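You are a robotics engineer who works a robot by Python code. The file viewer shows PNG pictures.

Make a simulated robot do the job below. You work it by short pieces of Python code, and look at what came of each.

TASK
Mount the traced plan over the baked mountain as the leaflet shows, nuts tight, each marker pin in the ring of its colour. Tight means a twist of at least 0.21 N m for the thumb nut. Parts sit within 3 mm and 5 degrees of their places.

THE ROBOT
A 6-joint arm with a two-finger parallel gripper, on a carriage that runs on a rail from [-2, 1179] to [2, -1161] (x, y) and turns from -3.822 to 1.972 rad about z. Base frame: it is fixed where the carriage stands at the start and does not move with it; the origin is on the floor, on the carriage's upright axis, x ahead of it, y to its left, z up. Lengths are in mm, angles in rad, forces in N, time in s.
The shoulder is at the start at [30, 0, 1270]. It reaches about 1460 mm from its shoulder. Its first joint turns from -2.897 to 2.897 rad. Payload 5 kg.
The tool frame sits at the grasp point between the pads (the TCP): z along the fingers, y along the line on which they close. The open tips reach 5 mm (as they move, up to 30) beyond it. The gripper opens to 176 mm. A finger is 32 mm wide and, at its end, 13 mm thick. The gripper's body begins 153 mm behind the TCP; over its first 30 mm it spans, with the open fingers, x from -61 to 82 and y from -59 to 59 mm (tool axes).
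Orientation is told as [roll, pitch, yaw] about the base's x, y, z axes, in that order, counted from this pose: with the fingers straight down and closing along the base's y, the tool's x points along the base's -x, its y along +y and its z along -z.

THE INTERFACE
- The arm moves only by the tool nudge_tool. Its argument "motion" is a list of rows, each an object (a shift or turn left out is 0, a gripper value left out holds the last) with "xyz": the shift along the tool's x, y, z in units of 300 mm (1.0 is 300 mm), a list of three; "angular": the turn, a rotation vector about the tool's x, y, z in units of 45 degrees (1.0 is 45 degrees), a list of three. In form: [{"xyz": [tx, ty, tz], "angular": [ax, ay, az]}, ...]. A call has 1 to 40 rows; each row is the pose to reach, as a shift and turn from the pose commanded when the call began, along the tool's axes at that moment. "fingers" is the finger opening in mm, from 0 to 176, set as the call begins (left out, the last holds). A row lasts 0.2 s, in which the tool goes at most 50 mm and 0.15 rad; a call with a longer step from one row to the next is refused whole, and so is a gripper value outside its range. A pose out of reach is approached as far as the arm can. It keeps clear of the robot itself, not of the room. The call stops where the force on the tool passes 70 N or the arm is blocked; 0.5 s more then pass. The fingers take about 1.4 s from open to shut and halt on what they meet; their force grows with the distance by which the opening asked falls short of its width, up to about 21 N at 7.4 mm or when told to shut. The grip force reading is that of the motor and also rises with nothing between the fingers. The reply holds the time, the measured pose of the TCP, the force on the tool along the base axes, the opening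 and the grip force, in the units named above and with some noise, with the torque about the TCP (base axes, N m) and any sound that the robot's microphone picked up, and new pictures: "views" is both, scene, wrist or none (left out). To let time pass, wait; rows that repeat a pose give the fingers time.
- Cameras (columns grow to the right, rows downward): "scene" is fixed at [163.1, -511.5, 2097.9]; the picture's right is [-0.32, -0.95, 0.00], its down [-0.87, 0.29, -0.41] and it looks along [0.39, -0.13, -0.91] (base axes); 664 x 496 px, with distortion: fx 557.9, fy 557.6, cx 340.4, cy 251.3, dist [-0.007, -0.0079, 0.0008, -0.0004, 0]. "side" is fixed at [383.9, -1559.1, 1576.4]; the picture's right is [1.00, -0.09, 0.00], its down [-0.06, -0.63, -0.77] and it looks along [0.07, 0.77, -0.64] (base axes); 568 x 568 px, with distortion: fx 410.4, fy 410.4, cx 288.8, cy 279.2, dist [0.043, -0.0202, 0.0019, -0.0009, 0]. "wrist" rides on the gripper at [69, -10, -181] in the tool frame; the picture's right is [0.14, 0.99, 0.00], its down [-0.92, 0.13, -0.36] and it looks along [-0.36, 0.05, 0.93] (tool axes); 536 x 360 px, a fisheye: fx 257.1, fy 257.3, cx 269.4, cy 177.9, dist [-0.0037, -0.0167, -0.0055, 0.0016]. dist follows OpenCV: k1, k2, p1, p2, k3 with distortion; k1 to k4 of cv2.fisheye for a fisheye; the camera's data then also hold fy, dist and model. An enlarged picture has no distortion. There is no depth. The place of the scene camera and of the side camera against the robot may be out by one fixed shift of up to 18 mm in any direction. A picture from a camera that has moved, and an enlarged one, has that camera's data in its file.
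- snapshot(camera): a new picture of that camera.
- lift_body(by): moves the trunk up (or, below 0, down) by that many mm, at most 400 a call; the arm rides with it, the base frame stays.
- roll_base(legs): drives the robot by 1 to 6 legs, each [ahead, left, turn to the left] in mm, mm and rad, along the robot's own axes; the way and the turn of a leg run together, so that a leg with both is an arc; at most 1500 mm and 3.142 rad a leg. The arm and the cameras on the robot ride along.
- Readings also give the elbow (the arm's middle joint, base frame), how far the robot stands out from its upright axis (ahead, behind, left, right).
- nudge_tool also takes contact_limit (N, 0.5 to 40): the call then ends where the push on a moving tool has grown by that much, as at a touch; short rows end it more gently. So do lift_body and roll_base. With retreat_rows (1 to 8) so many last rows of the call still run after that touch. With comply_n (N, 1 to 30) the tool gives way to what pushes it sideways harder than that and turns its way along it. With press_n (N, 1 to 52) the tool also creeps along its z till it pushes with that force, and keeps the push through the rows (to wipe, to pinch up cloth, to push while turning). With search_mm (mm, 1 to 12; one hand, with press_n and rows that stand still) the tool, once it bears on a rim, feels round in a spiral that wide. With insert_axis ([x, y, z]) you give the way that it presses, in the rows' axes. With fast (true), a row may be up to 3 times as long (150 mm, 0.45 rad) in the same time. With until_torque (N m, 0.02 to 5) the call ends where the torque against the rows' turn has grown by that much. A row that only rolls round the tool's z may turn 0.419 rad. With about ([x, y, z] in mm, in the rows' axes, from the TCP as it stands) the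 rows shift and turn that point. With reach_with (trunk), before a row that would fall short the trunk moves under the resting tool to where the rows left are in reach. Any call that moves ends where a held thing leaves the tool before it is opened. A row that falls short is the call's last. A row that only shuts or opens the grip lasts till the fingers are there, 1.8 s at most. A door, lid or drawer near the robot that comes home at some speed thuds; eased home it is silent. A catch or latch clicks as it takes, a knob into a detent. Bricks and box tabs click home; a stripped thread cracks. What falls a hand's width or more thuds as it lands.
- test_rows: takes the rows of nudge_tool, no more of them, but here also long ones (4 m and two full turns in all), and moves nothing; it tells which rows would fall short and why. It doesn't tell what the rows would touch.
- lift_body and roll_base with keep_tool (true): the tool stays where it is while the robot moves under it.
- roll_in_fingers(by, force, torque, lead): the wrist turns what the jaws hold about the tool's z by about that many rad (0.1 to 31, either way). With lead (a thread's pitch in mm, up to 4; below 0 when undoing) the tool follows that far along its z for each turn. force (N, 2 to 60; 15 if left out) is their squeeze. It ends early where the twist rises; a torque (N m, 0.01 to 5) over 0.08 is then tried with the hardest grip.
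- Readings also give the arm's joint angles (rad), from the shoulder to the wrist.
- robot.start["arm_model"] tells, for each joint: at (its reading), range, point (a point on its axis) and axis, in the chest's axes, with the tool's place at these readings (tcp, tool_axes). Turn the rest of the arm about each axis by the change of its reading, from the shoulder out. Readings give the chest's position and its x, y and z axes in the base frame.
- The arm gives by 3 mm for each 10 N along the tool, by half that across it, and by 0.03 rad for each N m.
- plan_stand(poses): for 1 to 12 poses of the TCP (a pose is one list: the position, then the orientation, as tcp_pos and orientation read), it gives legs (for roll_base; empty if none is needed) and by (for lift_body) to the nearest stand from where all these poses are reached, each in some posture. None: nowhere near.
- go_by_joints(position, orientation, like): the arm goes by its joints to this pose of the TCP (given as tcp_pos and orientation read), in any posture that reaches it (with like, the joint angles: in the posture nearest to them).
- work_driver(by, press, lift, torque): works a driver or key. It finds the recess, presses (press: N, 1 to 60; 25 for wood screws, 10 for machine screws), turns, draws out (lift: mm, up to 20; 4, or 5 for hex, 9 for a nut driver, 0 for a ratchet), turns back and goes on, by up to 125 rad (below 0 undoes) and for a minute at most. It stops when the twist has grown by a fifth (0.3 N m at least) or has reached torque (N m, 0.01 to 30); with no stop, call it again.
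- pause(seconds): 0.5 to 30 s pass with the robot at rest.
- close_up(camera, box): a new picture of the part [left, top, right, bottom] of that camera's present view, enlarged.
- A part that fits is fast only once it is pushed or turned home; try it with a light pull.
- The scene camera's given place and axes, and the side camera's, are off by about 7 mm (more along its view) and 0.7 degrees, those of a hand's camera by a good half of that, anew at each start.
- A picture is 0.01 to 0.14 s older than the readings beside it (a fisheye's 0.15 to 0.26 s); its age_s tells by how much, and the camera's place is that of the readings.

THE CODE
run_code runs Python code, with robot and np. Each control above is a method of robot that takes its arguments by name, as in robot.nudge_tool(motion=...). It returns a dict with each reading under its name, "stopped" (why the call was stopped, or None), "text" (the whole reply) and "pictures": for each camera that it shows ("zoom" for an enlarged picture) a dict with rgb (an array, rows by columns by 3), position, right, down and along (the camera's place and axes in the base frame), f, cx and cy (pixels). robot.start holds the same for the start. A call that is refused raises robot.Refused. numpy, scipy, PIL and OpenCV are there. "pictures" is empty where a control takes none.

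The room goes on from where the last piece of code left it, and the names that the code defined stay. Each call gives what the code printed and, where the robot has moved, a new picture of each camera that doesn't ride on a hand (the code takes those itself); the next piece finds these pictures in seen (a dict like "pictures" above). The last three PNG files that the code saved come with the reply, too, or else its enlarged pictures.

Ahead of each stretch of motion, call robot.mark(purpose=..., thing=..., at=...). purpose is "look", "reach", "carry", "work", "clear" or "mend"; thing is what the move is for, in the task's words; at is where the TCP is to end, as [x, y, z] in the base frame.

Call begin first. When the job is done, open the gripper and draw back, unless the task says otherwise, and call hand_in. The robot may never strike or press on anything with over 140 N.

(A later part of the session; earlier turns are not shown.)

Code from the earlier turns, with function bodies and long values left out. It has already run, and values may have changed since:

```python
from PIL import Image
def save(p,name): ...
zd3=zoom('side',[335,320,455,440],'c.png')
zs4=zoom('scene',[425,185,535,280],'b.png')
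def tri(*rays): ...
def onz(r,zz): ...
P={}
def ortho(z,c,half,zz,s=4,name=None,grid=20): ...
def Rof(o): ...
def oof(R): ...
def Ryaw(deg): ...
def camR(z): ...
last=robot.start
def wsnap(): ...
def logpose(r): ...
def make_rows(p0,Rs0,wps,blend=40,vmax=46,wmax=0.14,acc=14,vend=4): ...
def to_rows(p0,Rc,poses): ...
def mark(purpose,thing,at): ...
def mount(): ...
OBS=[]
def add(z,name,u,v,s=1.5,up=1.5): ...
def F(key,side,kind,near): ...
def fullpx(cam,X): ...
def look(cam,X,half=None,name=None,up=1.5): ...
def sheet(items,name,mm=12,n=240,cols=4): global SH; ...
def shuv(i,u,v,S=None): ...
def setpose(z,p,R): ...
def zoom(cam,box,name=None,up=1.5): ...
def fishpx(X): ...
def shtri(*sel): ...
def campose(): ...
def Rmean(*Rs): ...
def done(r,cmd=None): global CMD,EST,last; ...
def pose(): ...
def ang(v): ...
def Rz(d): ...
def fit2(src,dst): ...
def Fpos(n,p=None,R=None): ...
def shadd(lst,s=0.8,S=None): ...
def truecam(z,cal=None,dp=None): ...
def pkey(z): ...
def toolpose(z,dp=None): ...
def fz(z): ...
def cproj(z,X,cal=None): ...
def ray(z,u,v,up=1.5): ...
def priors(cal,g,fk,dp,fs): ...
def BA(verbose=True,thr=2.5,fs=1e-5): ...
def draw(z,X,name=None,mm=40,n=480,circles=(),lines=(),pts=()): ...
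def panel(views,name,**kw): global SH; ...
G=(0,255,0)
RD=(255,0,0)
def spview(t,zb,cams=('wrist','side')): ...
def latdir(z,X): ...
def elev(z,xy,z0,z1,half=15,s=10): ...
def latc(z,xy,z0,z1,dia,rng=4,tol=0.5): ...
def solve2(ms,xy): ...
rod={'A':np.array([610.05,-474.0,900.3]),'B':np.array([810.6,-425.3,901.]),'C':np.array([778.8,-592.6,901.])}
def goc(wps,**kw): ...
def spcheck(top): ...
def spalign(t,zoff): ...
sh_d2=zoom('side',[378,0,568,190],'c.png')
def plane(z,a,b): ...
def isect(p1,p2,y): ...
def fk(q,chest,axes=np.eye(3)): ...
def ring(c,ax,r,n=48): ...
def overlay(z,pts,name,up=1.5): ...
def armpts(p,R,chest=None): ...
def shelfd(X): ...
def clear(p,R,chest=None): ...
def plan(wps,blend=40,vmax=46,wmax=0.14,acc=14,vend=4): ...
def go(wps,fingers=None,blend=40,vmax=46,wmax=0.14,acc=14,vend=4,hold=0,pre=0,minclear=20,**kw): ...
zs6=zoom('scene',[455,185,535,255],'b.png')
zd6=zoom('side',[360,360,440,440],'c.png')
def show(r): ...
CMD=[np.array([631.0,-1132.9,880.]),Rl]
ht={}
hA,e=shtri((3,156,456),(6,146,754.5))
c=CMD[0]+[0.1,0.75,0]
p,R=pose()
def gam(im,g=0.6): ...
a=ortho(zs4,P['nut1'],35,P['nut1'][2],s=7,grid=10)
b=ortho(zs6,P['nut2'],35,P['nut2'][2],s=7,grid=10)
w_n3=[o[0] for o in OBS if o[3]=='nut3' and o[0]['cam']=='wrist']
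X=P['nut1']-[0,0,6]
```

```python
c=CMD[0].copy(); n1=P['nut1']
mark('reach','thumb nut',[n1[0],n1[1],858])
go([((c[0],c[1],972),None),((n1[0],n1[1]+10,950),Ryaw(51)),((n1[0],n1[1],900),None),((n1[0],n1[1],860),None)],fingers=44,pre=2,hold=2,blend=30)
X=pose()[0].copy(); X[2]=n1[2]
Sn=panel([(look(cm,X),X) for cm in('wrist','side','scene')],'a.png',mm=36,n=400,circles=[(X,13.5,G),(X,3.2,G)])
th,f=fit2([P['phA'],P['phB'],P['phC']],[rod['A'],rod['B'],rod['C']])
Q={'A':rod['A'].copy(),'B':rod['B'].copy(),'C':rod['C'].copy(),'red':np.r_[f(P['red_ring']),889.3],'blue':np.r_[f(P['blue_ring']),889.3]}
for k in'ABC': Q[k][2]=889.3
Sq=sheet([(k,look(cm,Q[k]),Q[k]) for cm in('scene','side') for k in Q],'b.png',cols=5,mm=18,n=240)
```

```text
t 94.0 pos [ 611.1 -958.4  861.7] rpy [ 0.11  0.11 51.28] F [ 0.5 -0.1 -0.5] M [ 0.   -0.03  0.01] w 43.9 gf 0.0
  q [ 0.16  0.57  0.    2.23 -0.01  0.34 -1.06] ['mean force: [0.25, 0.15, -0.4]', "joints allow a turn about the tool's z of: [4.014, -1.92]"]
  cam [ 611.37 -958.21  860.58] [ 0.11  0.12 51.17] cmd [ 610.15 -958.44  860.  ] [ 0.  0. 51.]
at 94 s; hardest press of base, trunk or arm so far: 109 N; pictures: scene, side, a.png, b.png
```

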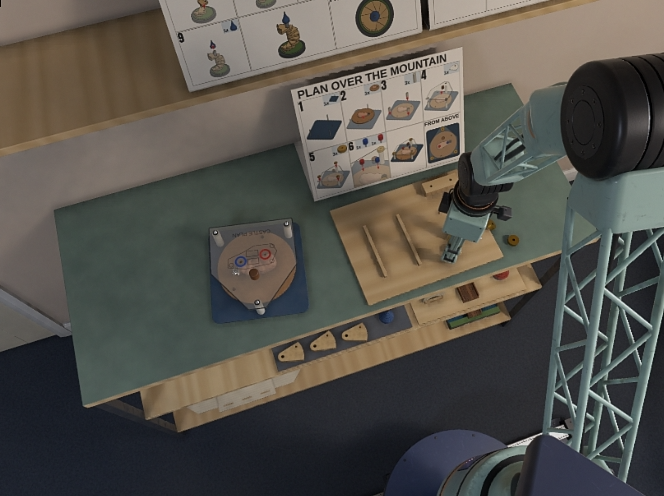

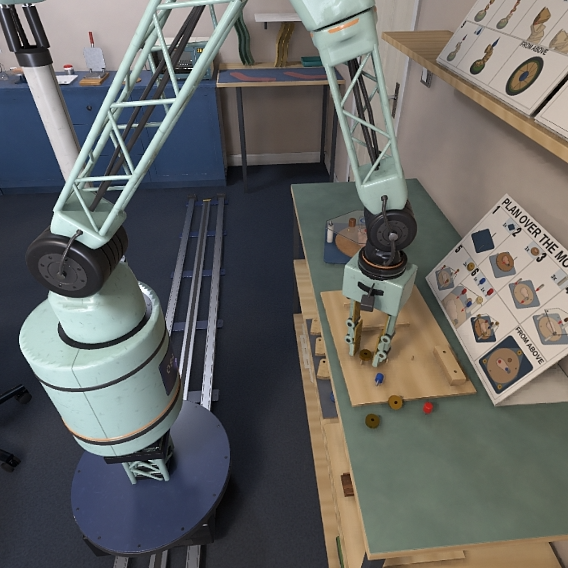

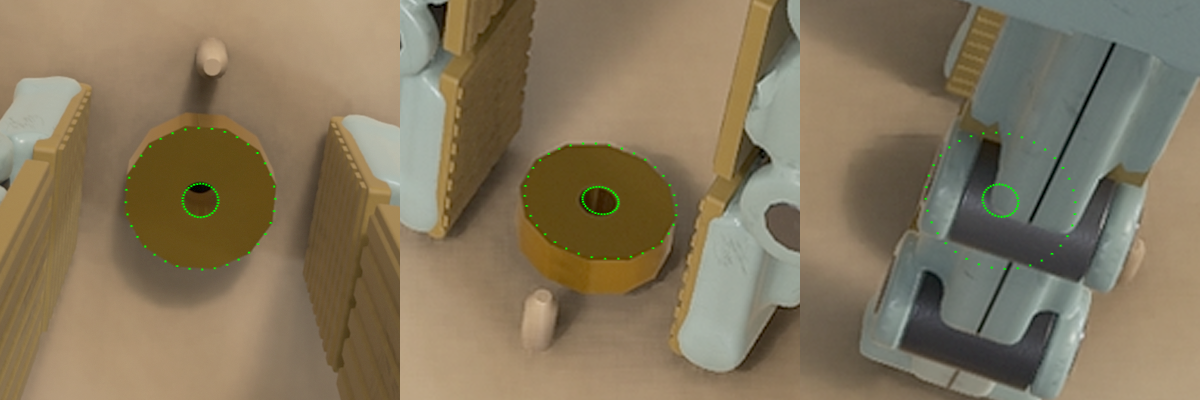

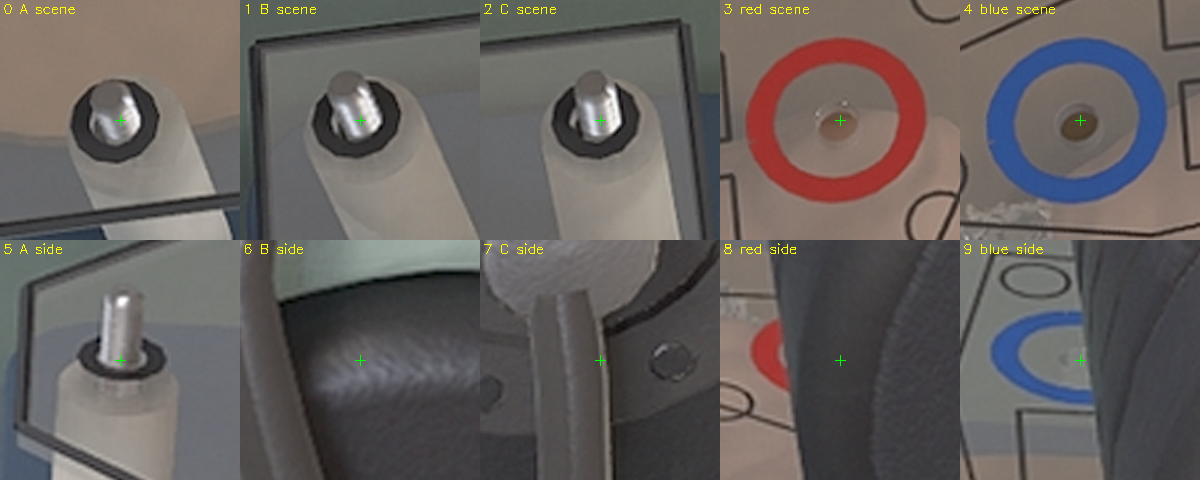

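```python
SH=Sq; qa,e=shtri((0,114.5,120.5),(5,122,358)); print(qa,e); ZP=qa[2]
for k,(i,u,v) in zip(Q,[(0,114.5,120.5),(1,356,117),(2,596,118),(3,836,120),(4,1077,120)]):
    z,a,b=shuv(i,u,v,Sq); Q[k]=onz(ray(z,a,b,1),889.3)
print(Q)
for k,(i,u,v) in zip('ABC',[(0,109,95),(1,347,85),(2,591,84)]):
    z,a,b=shuv(i,u,v,Sq); print(k,onz(ray(z,a,b,1),900.7),rod[k])
go([(CMD[0]+[0,0,-2.5],None)],fingers=0,hold=3)
assert 25<last['grip_width']<29
pg,Rg=pose(); X=pg.copy(); X[2]=n1[2]; zn=pg[2]-n1[2]; print('nut top below tcp',zn)
zg=look('wrist',X)
c=CMD[0].copy(); t=rod['C']; zh=901+4+14+zn
wps=[((c[0],c[1],905),None),((c[0]+35,c[1]+90,950),None),((t[0]-20,t[1]-25,950),Ryaw(68)),((t[0],t[1],zh),None)]
print(np.round([clear(*q) for q in plan(wps)]))
mark('carry','thumb nut',[t[0],t[1],zh-6])
go(wps,hold=2,minclear=12)
p,R=pose(); X=np.r_[t[:2],p[2]-zn]
Sn=panel([(look(cm,X),X) for cm in('wrist','side')],'a.png',mm=30,n=480,circles=[(X,13.5,G),(X,3.2,G),(t,2,RD)])
Sw=sheet([(k,look('wrist',Y),Y) for k,Y in(('A',rod['A']),('B',rod['B']),('red',Q['red']),('blue',Q['blue']))],'b.png',mm=18)
```

```text
[ 610.42 -473.18  889.09] [0.09, 0.09]
{'A': array([ 610.24, -473.19,  889.3 ]), 'B': array([ 811.28, -424.85,  889.3 ]), 'C': array([ 779.32, -592.12,  889.3 ]), 'red': array([ 719.02, -522.43,  889.3 ]), 'blue': array([ 719.11, -463.43,  889.3 ])}
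A [ 610.17 -473.9   900.7 ] [ 610.05 -474.    900.3 ]
B [ 810.78 -425.71  900.7 ] [ 810.6 -425.3  901. ]
C [ 779.19 -592.33  900.7 ] [ 778.8 -592.6  901. ]
t 94.8 pos [ 611.4 -958.4  858.9] rpy [ 0.11  0.11 51.28] F [-0.4  0.   0.1] M [ 0.    0.01 -0.02] w 27.9 gf 20.5
  q [ 0.16  0.57  0.    2.23 -0.01  0.34 -1.05] ['mean force: [-0.11, -0.06, -0.18]', "joints allow a turn about the tool's z of: [4.014, -1.92]"]
  cam [ 609.68 -957.84  857.96] [ 0.13  0.3  51.15] cmd [ 610.15 -958.44  857.5 ] [ 0.  0. 51.]
nut top below tcp 17.72899686704136
[199. 188. 173. 155. 138. 117.  97.  78.  59.  41.  28.  22.  21.]
t 98.0 pos [ 778.8 -592.6  938. ] rpy [ 0.    0.06 68.3 ] F [-0.2  0.3 -0.5] M [ 0.01 -0.01 -0.02] w 27.9 gf 20.4
  q [-0.35  0.67  0.    1.72  0.    0.76 -0.84] ['mean force: [0.48, 0.3, -0.56]', "joints allow a turn about the tool's z of: [3.84, -2.094]"]
  cam [ 778.33 -592.14  938.14] [ 0.09  0.15 68.26] cmd [ 778.8  -592.6   936.73] [ 0.  0. 68.]
at 98 s; hardest press of base, trunk or arm so far: 109 N; pictures: scene, side, a.png, b.png
```

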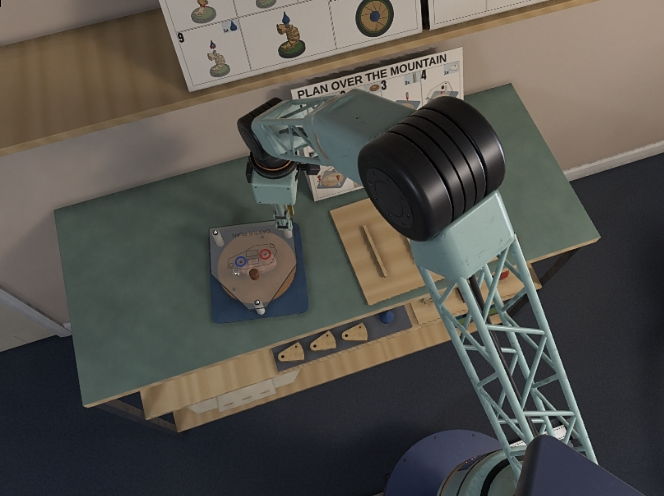

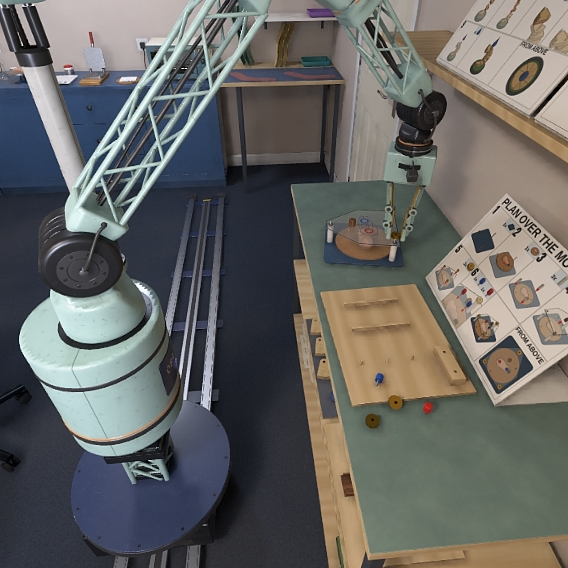

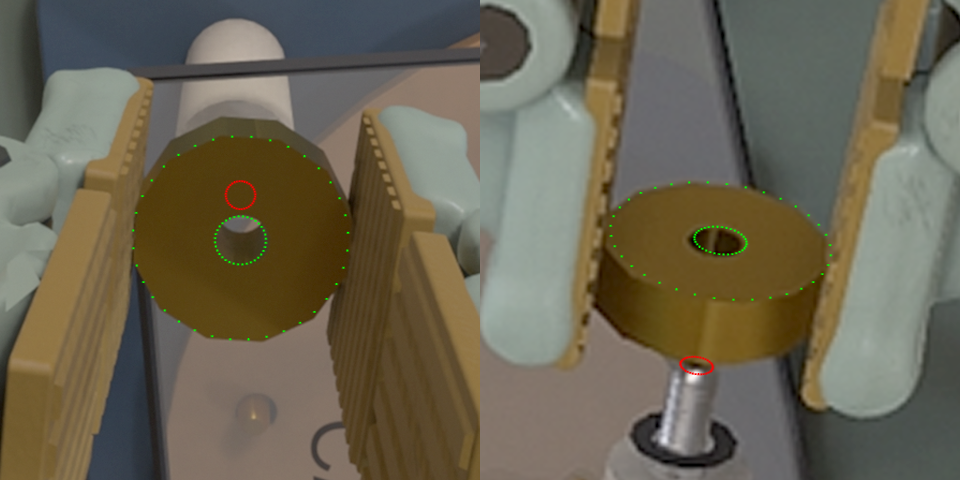

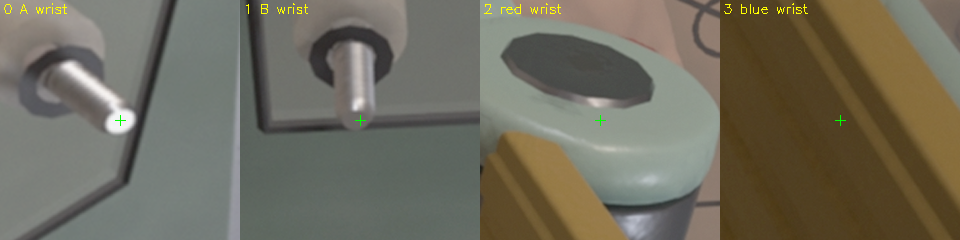

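```python
c=CMD[0]+[0.5,-0.2,0]
goc([((c[0],c[1],c[2]-3),None),((c[0],c[1],924),None)],blend=1,vmax=2,acc=4,vend=1.5,contact_limit=3)
def nutview(t,cams=('wrist','side'),name='a.png',n=480):
    p,R=pose(); X=np.r_[t[:2],p[2]-zn]; print('nut top expected',X[2])
    return panel([(look(cm,X),X) for cm in cams],name,mm=30,n=n,circles=[(X,13.5,G),(X,3.2,G),(t,2,RD)])
Sn=nutview(t)
```

```text
t 100.3 pos [ 779.3 -593.1  923.8] rpy [ 0.11  0.17 68.3 ] F [-2.8  0.1 -2.6] M [ 0.03  0.01 -0.01] w 27.9 gf 20.6
  q [-0.35  0.68  0.    1.72  0.    0.74 -0.84] ["joints allow a turn about the tool's z of: [3.84, -2.094]", "stopped in row 7: the force on the tool changed by as much as was asked; the commanded pose now lies on the row's line, as far along as the tool got"]
  cam [ 777.94 -591.77  923.95] [ 0.16  0.15 68.25] cmd [ 778.62 -592.44  923.87] [ 0.14  0.16 68.28]
nut top expected 906.1441836780618
at 100 s; hardest press of base, trunk or arm so far: 109 N; pictures: scene, side, a.png
```

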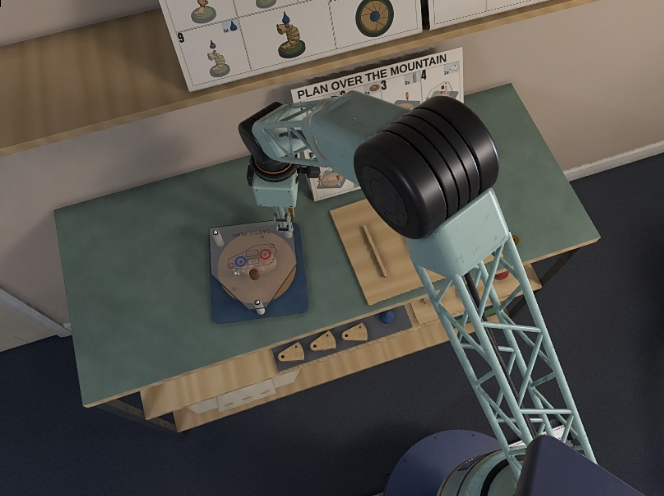

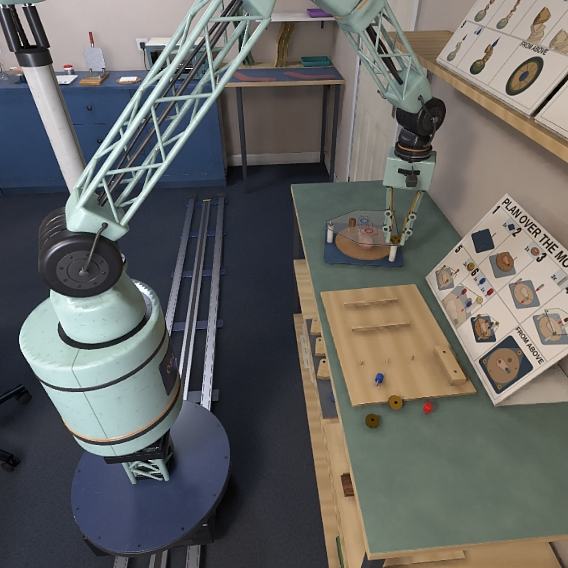

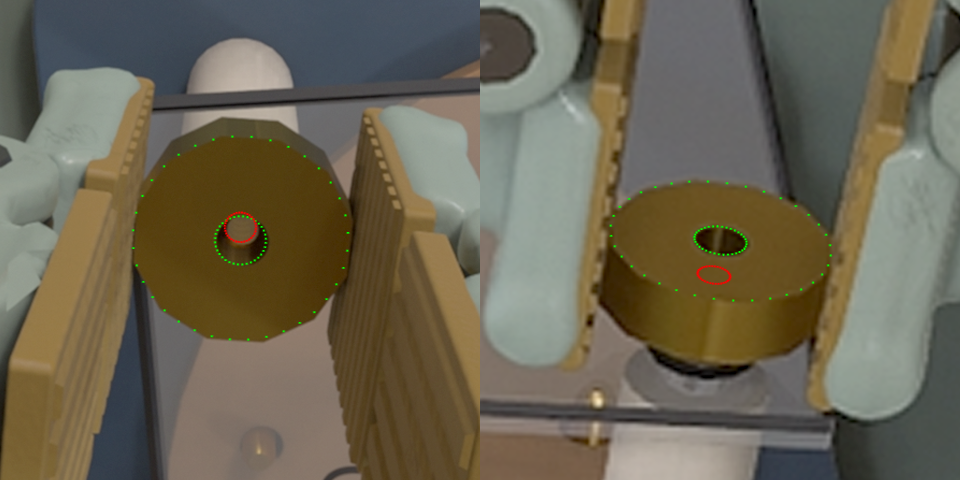

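```python
mark('work','thumb nut',[t[0],t[1],921])
r=done(robot.roll_in_fingers(by=6.3,force=15,torque=0.3,lead=1.0))
Sn=nutview(t)
```

```text
t 113.5 pos [ 779.9 -592.   922.4] rpy [  -0.34   -0.23 -113.16] F [-0.6 -0.2  0.3] M [0.04 0.01 0.01] w 41.8 gf 0.1
  q [-0.35  0.69  0.    1.72  0.    0.74  2.32] ['mean force: [0.11, 0.09, -0.43]', 'fingers rolled: 6.301', 'strokes: 3']
  cam [ 779.82 -592.22  923.68] [  -0.42   -0.21 -113.2 ] cmd [ 779.86 -592.11  923.04] [  -0.38   -0.22 -113.18]
nut top expected 905.3117959840156
at 114 s; hardest press of base, trunk or arm so far: 109 N; pictures: scene, side, a.png
```

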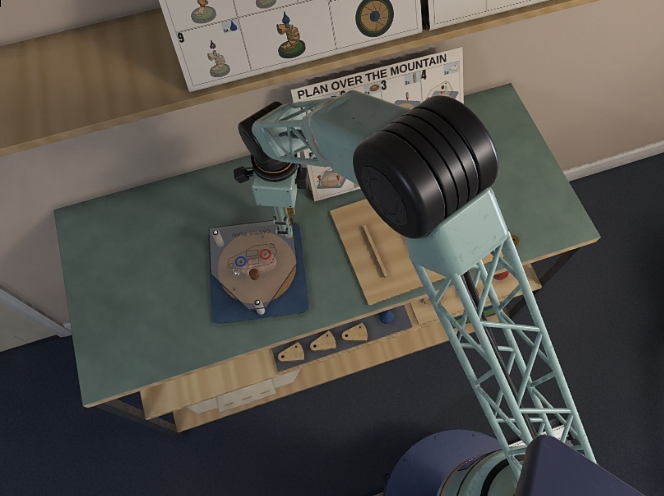

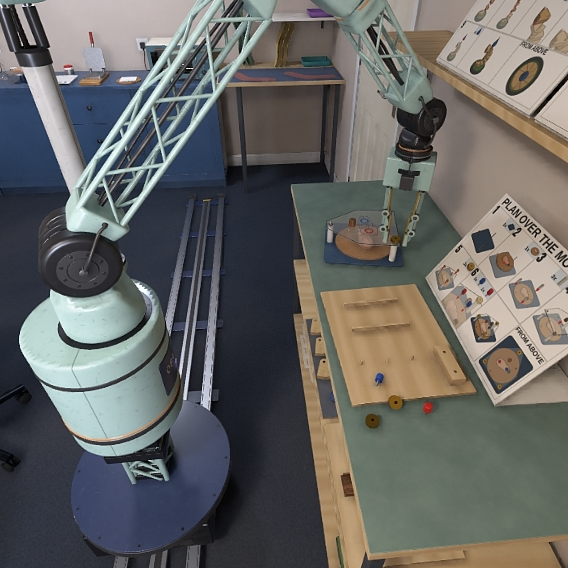

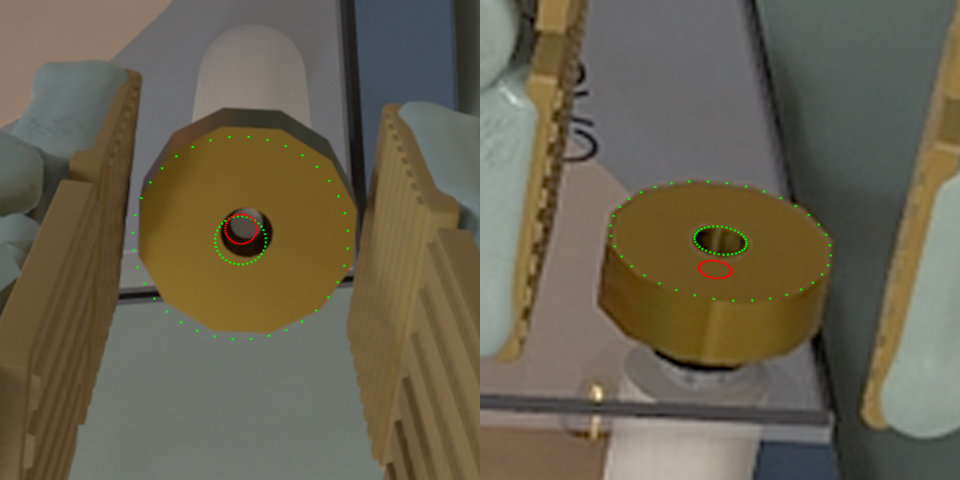

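```python
r=done(robot.roll_in_fingers(by=25,force=15,torque=0.3,lead=1.0))
Sn=nutview(t)
Sq2=sheet([(k,look(cm,Q[k]),Q[k]) for cm in('scene',) for k in Q],'b.png',cols=5,mm=18,n=240)
```

```text
t 173.4 pos [ 779.3 -592.4  918.9] rpy [-0.06 -0.11 26.3 ] F [ 1.  -0.1  1.1] M [0.01 0.04 0.  ] w 42.0 gf 0.0
  q [-0.35  0.69  0.    1.73 -0.    0.73 -0.11] ['mean force: [0.25, -0.11, 0.42]', 'fingers rolled: 19.548', 'strokes: 9', 'stopped: the twist at the wrist rose to the torque asked for']
  cam [ 779.87 -592.03  921.19] [-0.17 -0.01 26.32] cmd [ 779.58 -592.22  920.04] [-0.11 -0.06 26.31]
nut top expected 902.3156492913122
at 173 s; hardest press of base, trunk or arm so far: 109 N; pictures: scene, side, a.png, b.png
```

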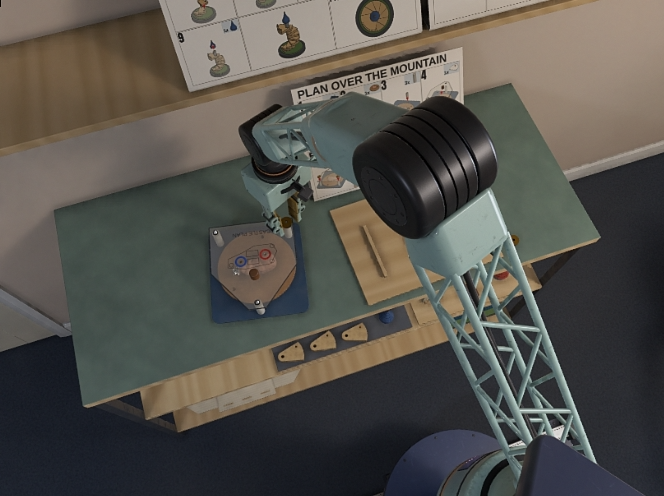

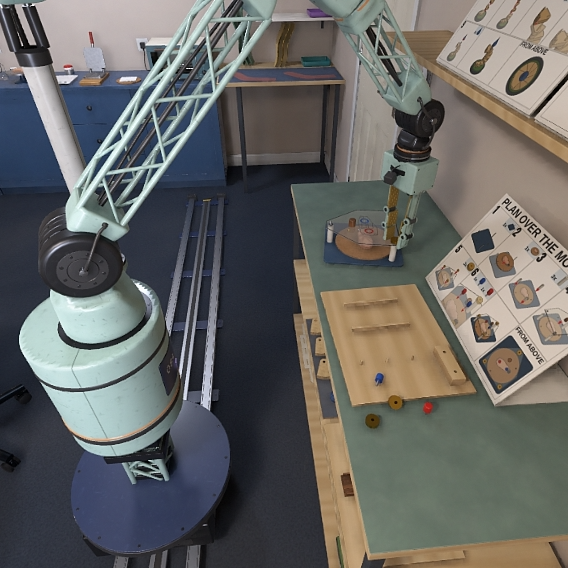

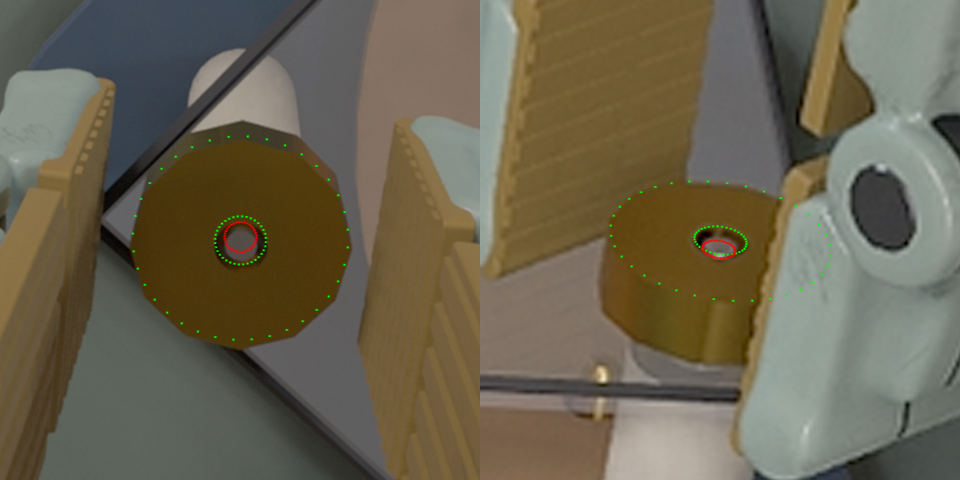

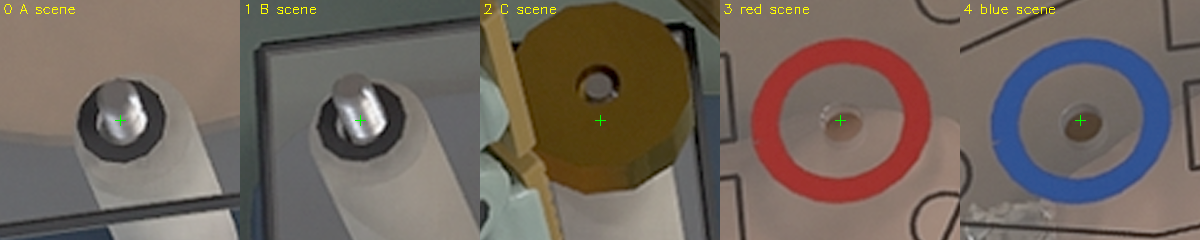

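```python
def upright(): CMD[1]=Ryaw(np.degrees(oof(CMD[1])[2]))
upright(); c=CMD[0].copy(); n2=P['nut2']
wps=[((c[0],c[1],944),None),((c[0]-40,c[1]-70,950),None),((n2[0],n2[1]+10,925),Ryaw(15)),((n2[0],n2[1],890),None),((n2[0],n2[1],853),None)]
ps=plan(wps,blend=12); print(np.round([clear(*q) for q in ps])); print(np.array([q[0] for q in ps[:4]]))
mark('reach','thumb nut',[n2[0],n2[1],850.5])
go(wps,fingers=45,hold=2,blend=12,minclear=15)
X=pose()[0].copy(); X[2]=n2[2]
Sn=panel([(look(cm,X),X) for cm in('wrist','side')],'a.png',mm=36,n=400,circles=[(X,13.5,G),(X,3.2,G)])
NC=np.array([779.3,-592.4,902.5])
Sq=sheet([(k,look(cm,Y),Y) for cm in('scene','side') for k,Y in(('A',rod['A']),('B',rod['B']),('nutC',NC))],'b.png',cols=3,mm=18,n=300)
for j,k in enumerate('AB'):
    ms=[latc(z,rod[k],893,897,5.85,2.5,0.15) for z in(Sq[j][1],Sq[3+j][1])]; print(k,ms,solve2(ms,rod[k]))
```

```text
[ 25.  18.  32.  49.  65.  82.  98. 115. 129. 141. 154. 167. 180. 194. 206. 217. 222.]
[[ 779.58 -592.22  930.96]
 [ 773.78 -602.38  944.87]
 [ 754.66 -635.83  947.74]
 [ 734.62 -676.66  949.19]]
t 177.4 pos [  584.2 -1121.    852.9] rpy [-0.17  0.06 15.01] F [-0.3  0.4 -0.3] M [ 0.02  0.   -0.01] w 44.9 gf 0.1
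  q [ 0.43  0.6   0.    2.19 -0.01  0.36 -0.69] ['mean force: [0.04, -0.15, -0.35]', "joints allow a turn about the tool's z of: [3.665, -2.269]"]
  cam [  585.87 -1119.79   853.57] [-0.19  0.17 14.86] cmd [  585.69 -1119.79   853.  ] [ 0.  0. 15.]
A [(array([-0.98,  5.7 , 13.23]), array([ 0.1 , -0.99])), (array([-0.03,  5.7 ,  3.5 ]), array([ 0.98, -0.21]))] [ 610.23 -473.  ]
B [(array([ 0.02,  5.7 , 10.22]), array([ 0.14, -0.99])), (array([2.47, 5.8 , 0.85]), array([ 0.94, -0.35]))] [ 813.39 -424.92]
at 177 s; hardest press of base, trunk or arm so far: 109 N; pictures: scene, side, a.png, b.png
```

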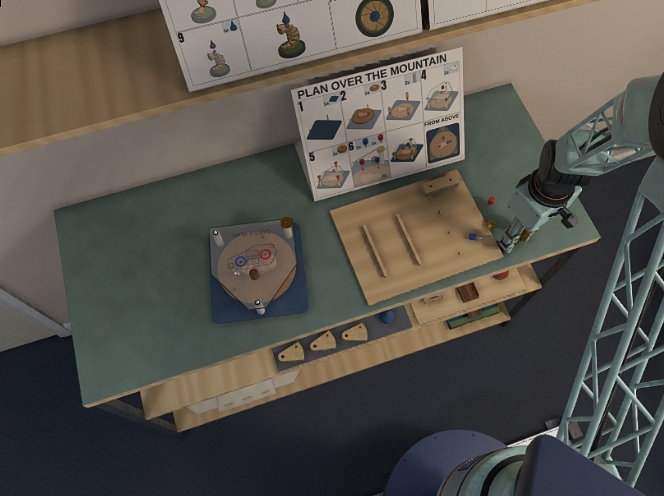

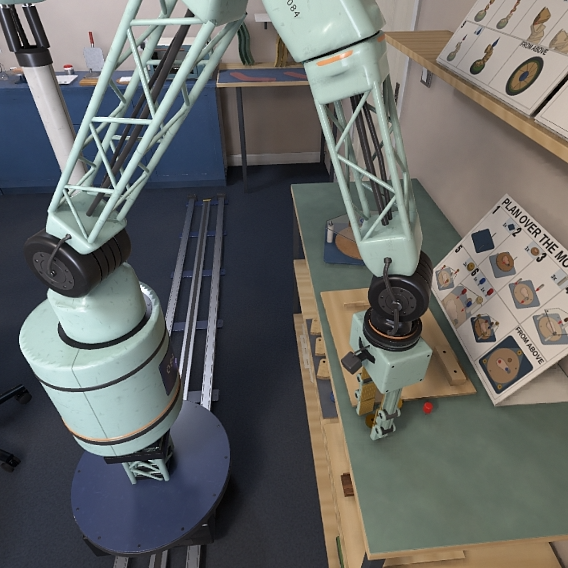

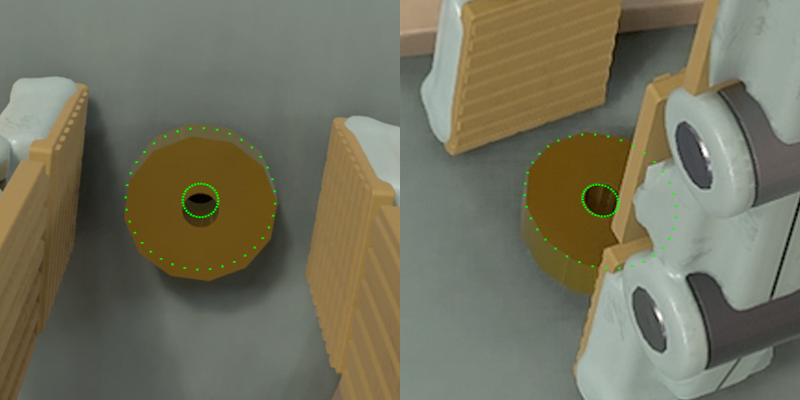

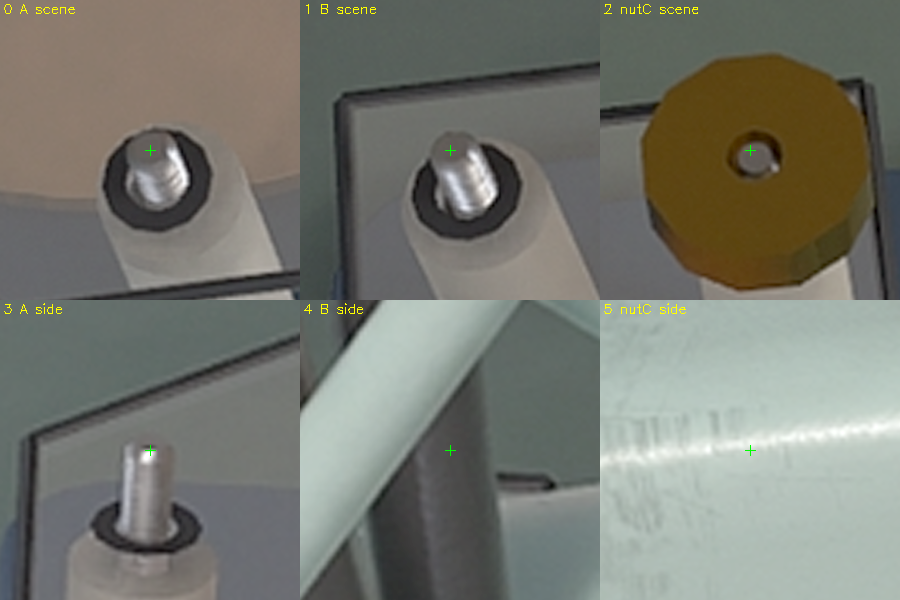

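```python
z,a,b=shuv(0,200.5,209,Sn); d=onz(ray(z,a,b,1),n2[2])-pose()[0]; print(d)
go([(CMD[0]+[d[0],d[1],-2.5],None)],fingers=0,hold=3)
assert 25<last['grip_width']<29
pg,Rg=pose(); zn=pg[2]-n2[2]; print('nut top below tcp',zn)
Sn=nutview(pg)
c=CMD[0].copy(); t=rod['B']; zh=901+3+14+zn
wps=[((c[0],c[1],900),None),((c[0]+25,c[1]+90,948),None),((t[0]-55,t[1]-45,944),Ryaw(69)),((t[0],t[1],zh),None)]
ps=plan(wps,acc=8,vend=3); print(np.round([clear(*q) for q in ps]),zh); print(np.array([q[0] for q in ps[-5:]]))
X,W,fa,q6,D=armpts(ps[-1][0],ps[-1][1]); print(W,fa,shelfd(W),shelfd(W-np.outer(np.arange(0,300,5),fa)).min(),X[shelfd(X).argmin()],shelfd(X).min())
```

```text
[  1.56   0.74 -20.77]
t 178.2 pos [  586.7 -1119.9   850.2] rpy [-0.17  0.06 15.01] F [ 0.1 -0.4  0.3] M [-0.01  0.    0.01] w 26.0 gf 20.4
  q [ 0.43  0.6   0.    2.18 -0.01  0.36 -0.69] ['mean force: [-0.19, 0.25, 0.15]', "joints allow a turn about the tool's z of: [3.665, -2.269]"]
  cam [  586.85 -1119.16   850.92] [-0.26  0.12 14.93] cmd [  587.25 -1119.05   850.5 ] [ 0.  0. 15.]
nut top below tcp 18.18625308146011
nut top expected 832.3434639718132
[219. 212. 203. 192. 179. 167. 157. 148. 140. 131. 118. 105.  93.  81.  70.  58.  48.  38.  27.  16.  11.  11.  11.] 936.1862530814601
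[[ 759.57 -474.43  943.16]
 [ 777.58 -452.61  940.87]
 [ 794.33 -438.61  938.5 ]
 [ 805.4  -429.55  936.92]
 [ 810.6  -425.3   936.19]]
[ 810.6  -425.3  1269.19] [ 0.74  0.41 -0.54] [55.08] 51.373843139358065 [ 829.18 -458.45 1311.19] 11.21374696834232
at 178 s; hardest press of base, trunk or arm so far: 109 N; pictures: scene, side, a.png
```

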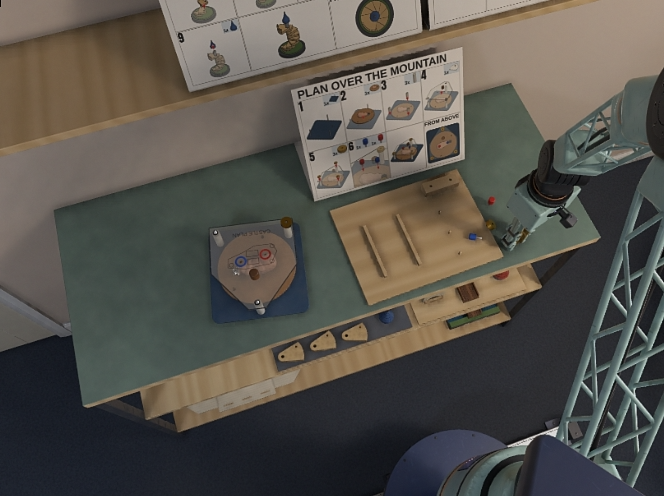

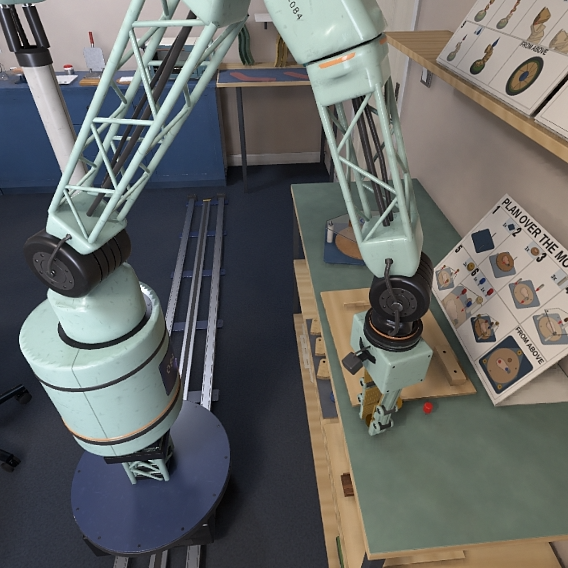

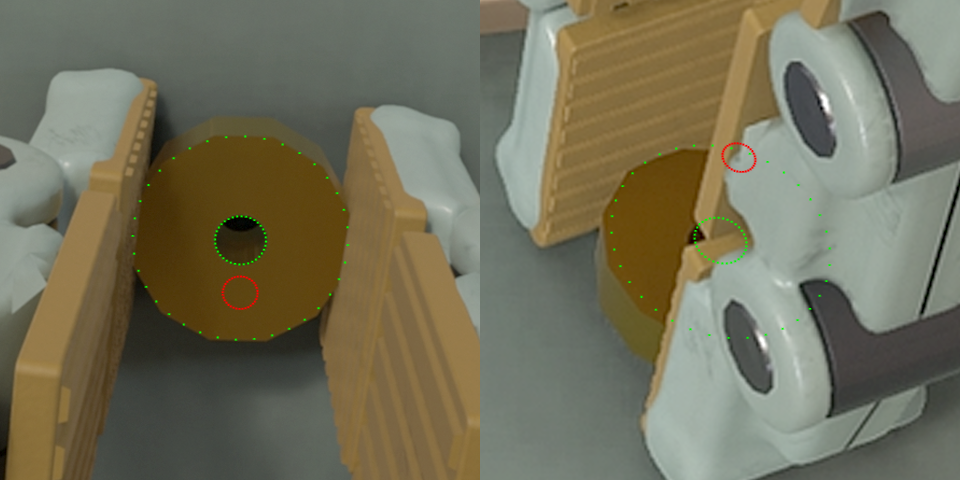

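```python
mark('carry','thumb nut',[t[0],t[1],924])
wps=[((c[0],c[1],900),None),((c[0]+25,c[1]+90,948),None),((t[0]-60,t[1]-70,944),Ryaw(69)),((t[0]-32,t[1]-25,938),None)]
go(wps,acc=8,vend=3,hold=1,minclear=15)
X,W,fa,q6,D=armpts(*pose()); print(W,shelfd(X).min())
zz=look('side',W+[20,0,20],60)
edge=np.array([[824.8,y,1322.4] for y in range(-700,-200,15)])
overlay(zz,[(X[:72],G),(edge,RD)],'a.png')
print('bracket',[ (lambda o,d:o+d*(x-o[0])/d[0])(*ray(sh_d2,232,390)) for x in(1000,1075)])
print('wall',tri(ray(robot.start['pictures']['scene']|{'cam':'scene'},54,210,1),ray(robot.start['pictures']['side']|{'cam':'side'},416,178,1)))
```

```text
t 183.0 pos [ 776.8 -449.9  936.7] rpy [-0.23  0.29 69.21] F [ 0.3 -0.2 -0.9] M [-0.1   0.02 -0.02] w 26.0 gf 20.4
  q [-0.51  0.74  0.    1.56 -0.01  0.84 -0.7 ] ["joints allow a turn about the tool's z of: [3.665, -2.269]"]
  cam [ 776.69 -450.68  936.61] [-0.19  0.3  69.12] cmd [ 778.6 -450.3  938. ] [ 0.  0. 69.]
[ 776.21 -448.26 1269.65] 19.989331401292315
bracket [array([1000.  ,  -89.37, 1178.73]), array([1075.  ,   89.32, 1131.54])]
wall (array([1042.08,  -43.65,  822.7 ]), [0.95, 0.95])
at 183 s; hardest press of base, trunk or arm so far: 109 N; pictures: scene, side, a.png
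```

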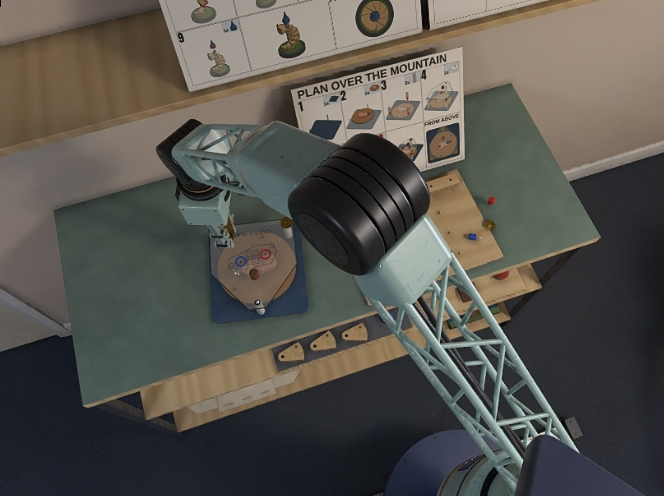

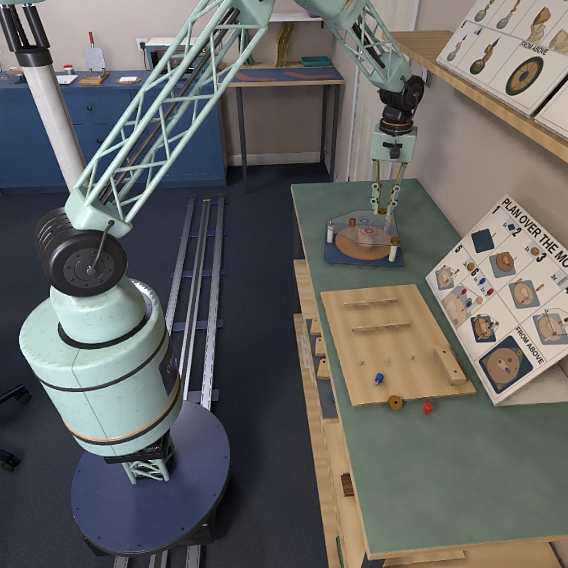

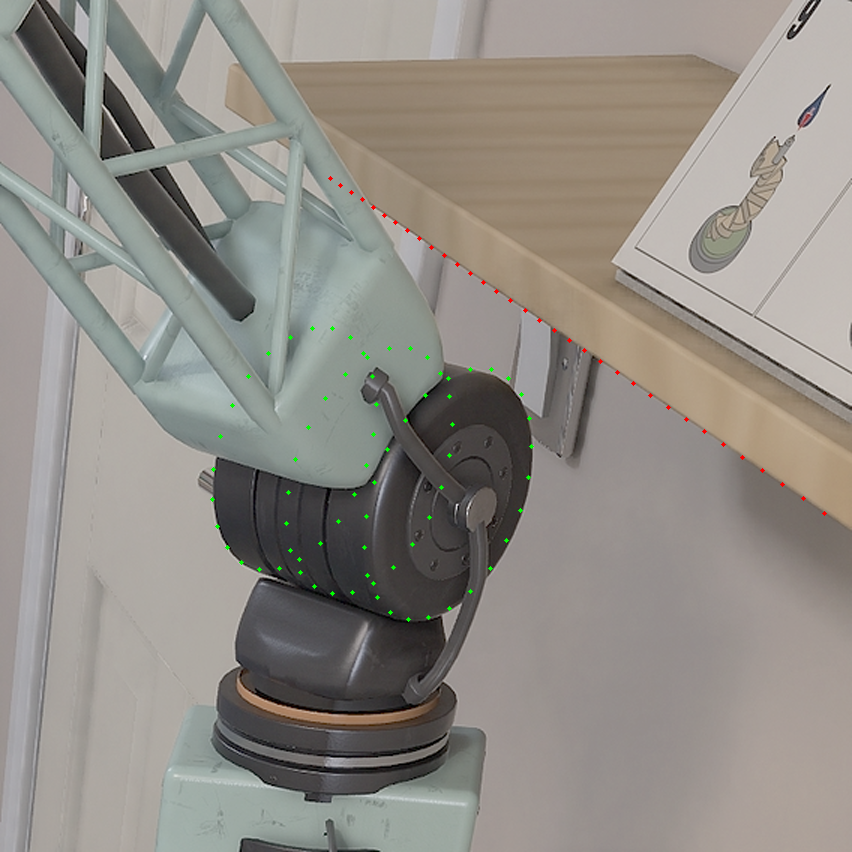

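```python
go([((t[0]+1.2,t[1],937.3),None)],vmax=10,acc=4,vend=2,hold=2,minclear=9)
Sn=nutview(t)
Sw=sheet([(k,look('wrist',Y),Y) for k,Y in(('A',rod['A']),('C',rod['C']),('red',Q['red']),('blue',Q['blue']))],'b.png',mm=18)
```

```text
t 184.6 pos [ 812.3 -426.3  936.5] rpy [-0.17  0.   69.1 ] F [-0.7 -0.3 -0.4] M [ 0.01 -0.02 -0.01] w 26.0 gf 20.4
  q [-0.52  0.79  0.    1.45 -0.    0.9  -0.69] ['mean force: [0.14, -0.06, -0.53]', "joints allow a turn about the tool's z of: [3.665, -2.269]"]
  cam [ 809.65 -425.01  937.9 ] [-0.24  0.05 69.09] cmd [ 811.8 -425.3  937.3] [ 0.  0. 69.]
nut top expected 919.0627298411863
at 185 s; hardest press of base, trunk or arm so far: 109 N; pictures: scene, side, a.png, b.png
```

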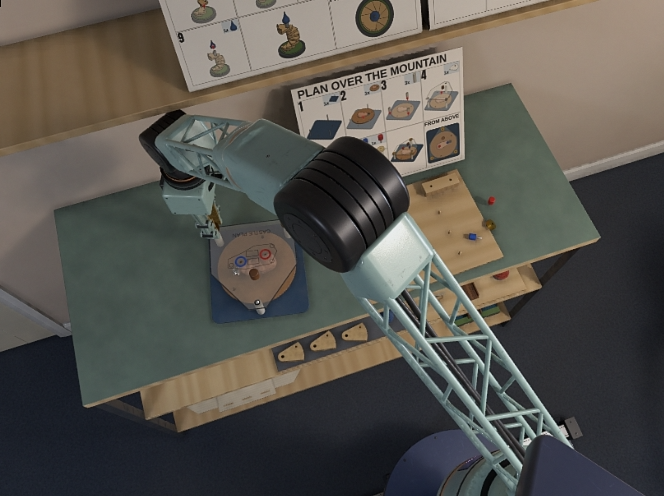

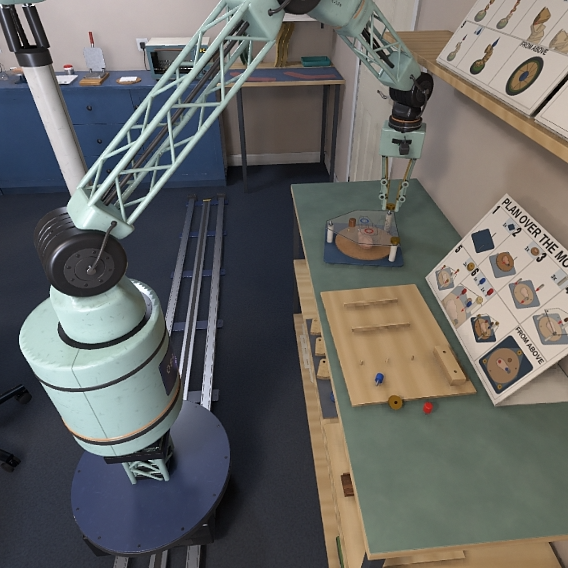

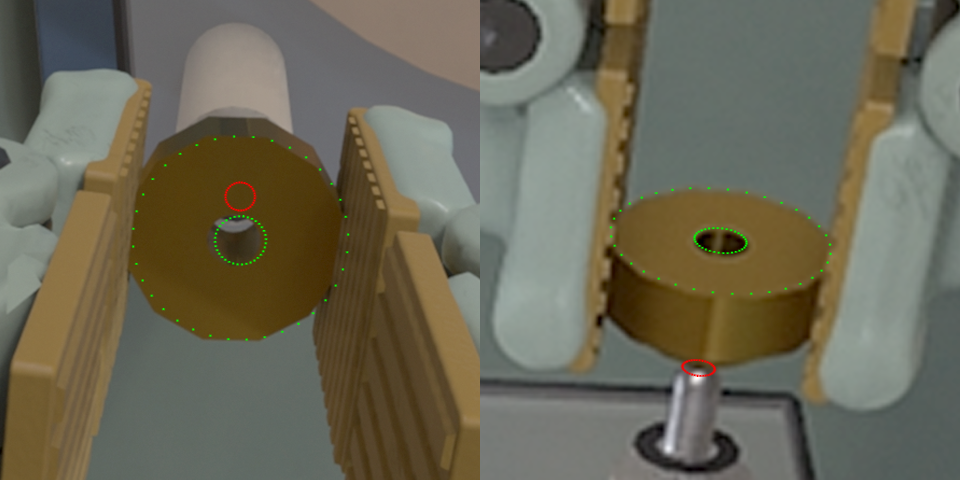

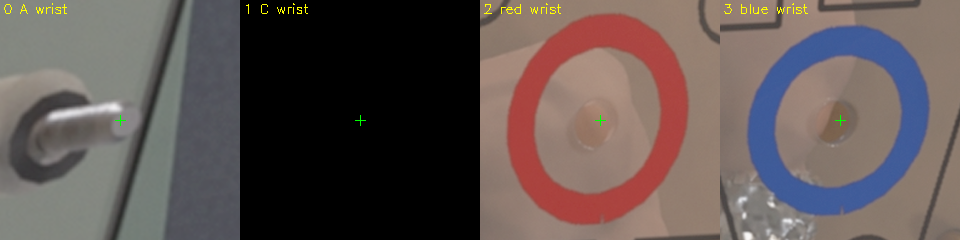

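```python
c=CMD[0].copy()
goc([((c[0],c[1],923.5),None)],vmax=2,acc=4,vend=1.5,contact_limit=3,minclear=9)
Sn=nutview(t)
```

```text
t 186.7 pos [ 810.3 -425.1  923.6] rpy [-0.17  0.   69.1 ] F [ 0.8  0.4 -2.7] M [ 0.01 -0.02  0.  ] w 26.0 gf 20.1
  q [-0.52  0.8   0.    1.45 -0.    0.89 -0.69] ["joints allow a turn about the tool's z of: [3.665, -2.269]", "stopped in row 7: the force on the tool changed by as much as was asked; the commanded pose now lies on the row's line, as far along as the tool got"]
  cam [ 811.96 -425.5   924.04] [-0.21  0.1  69.13] cmd [ 811.13 -425.3   923.82] [-0.19  0.05 69.11]
nut top expected 905.6360758748395
at 187 s; hardest press of base, trunk or arm so far: 109 N; pictures: scene, side, a.png
```

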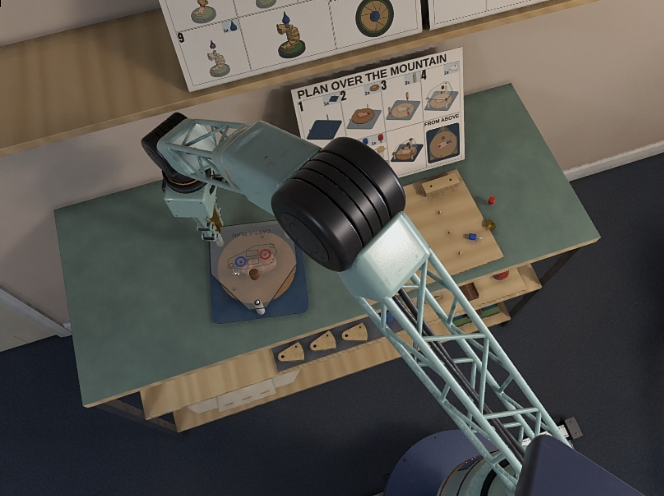

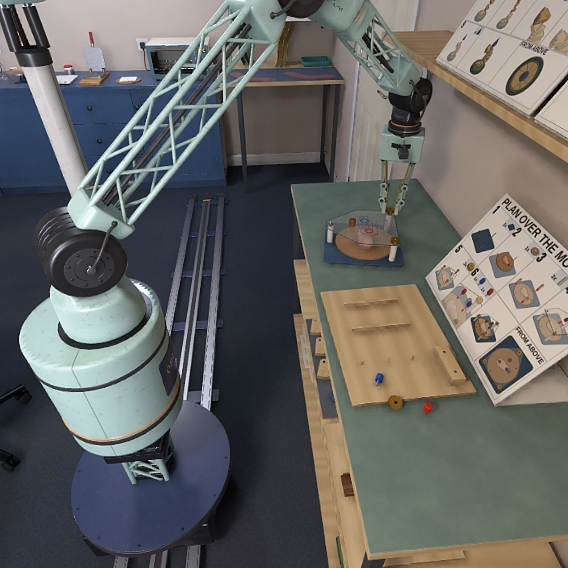

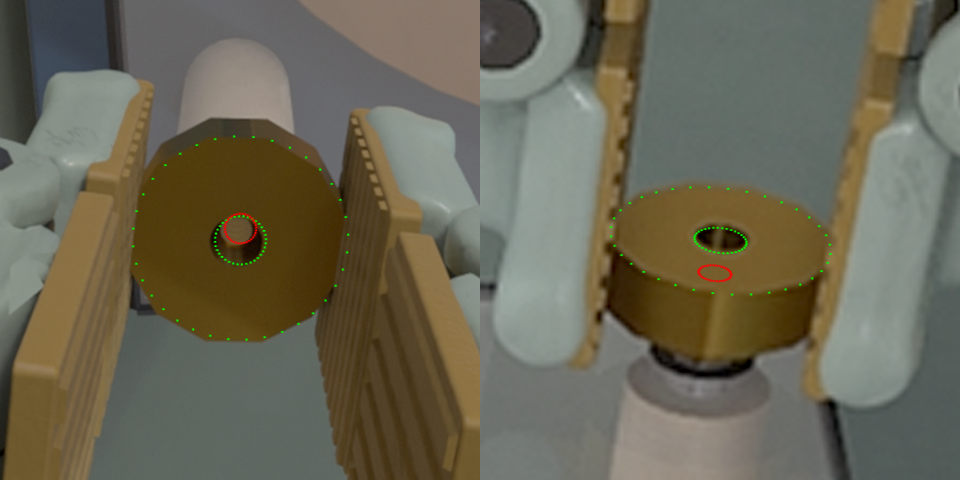

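```python
mark('work','thumb nut',[t[0],t[1],920])
r=done(robot.roll_in_fingers(by=31,force=15,torque=0.3,lead=1.0))
Sn=nutview(t)
X=P['nut3']+[0,4,-5]
Sn3b=panel([(look('scene',X),X),(look('side',X),X)],'b.png',mm=22,n=400)
```

```text
t 246.0 pos [ 810.3 -426.4  919.1] rpy [   0.17   -0.11 -121.24] F [0.4 0.2 0.5] M [0.02 0.02 0.01] w 40.1 gf 0.0
  q [-0.52  0.81  0.    1.45 -0.01  0.89  2.63] ['mean force: [0.1, 0.3, 0.03]', 'fingers rolled: 25.307', 'strokes: 9']
  cam [ 808.79 -423.97  920.73] [   0.13   -0.   -121.23] cmd [ 809.54 -425.19  919.91] [   0.15   -0.06 -121.23]
nut top expected 901.7271427199207
at 246 s; hardest press of base, trunk or arm so far: 109 N; pictures: scene, side, a.png, b.png
```

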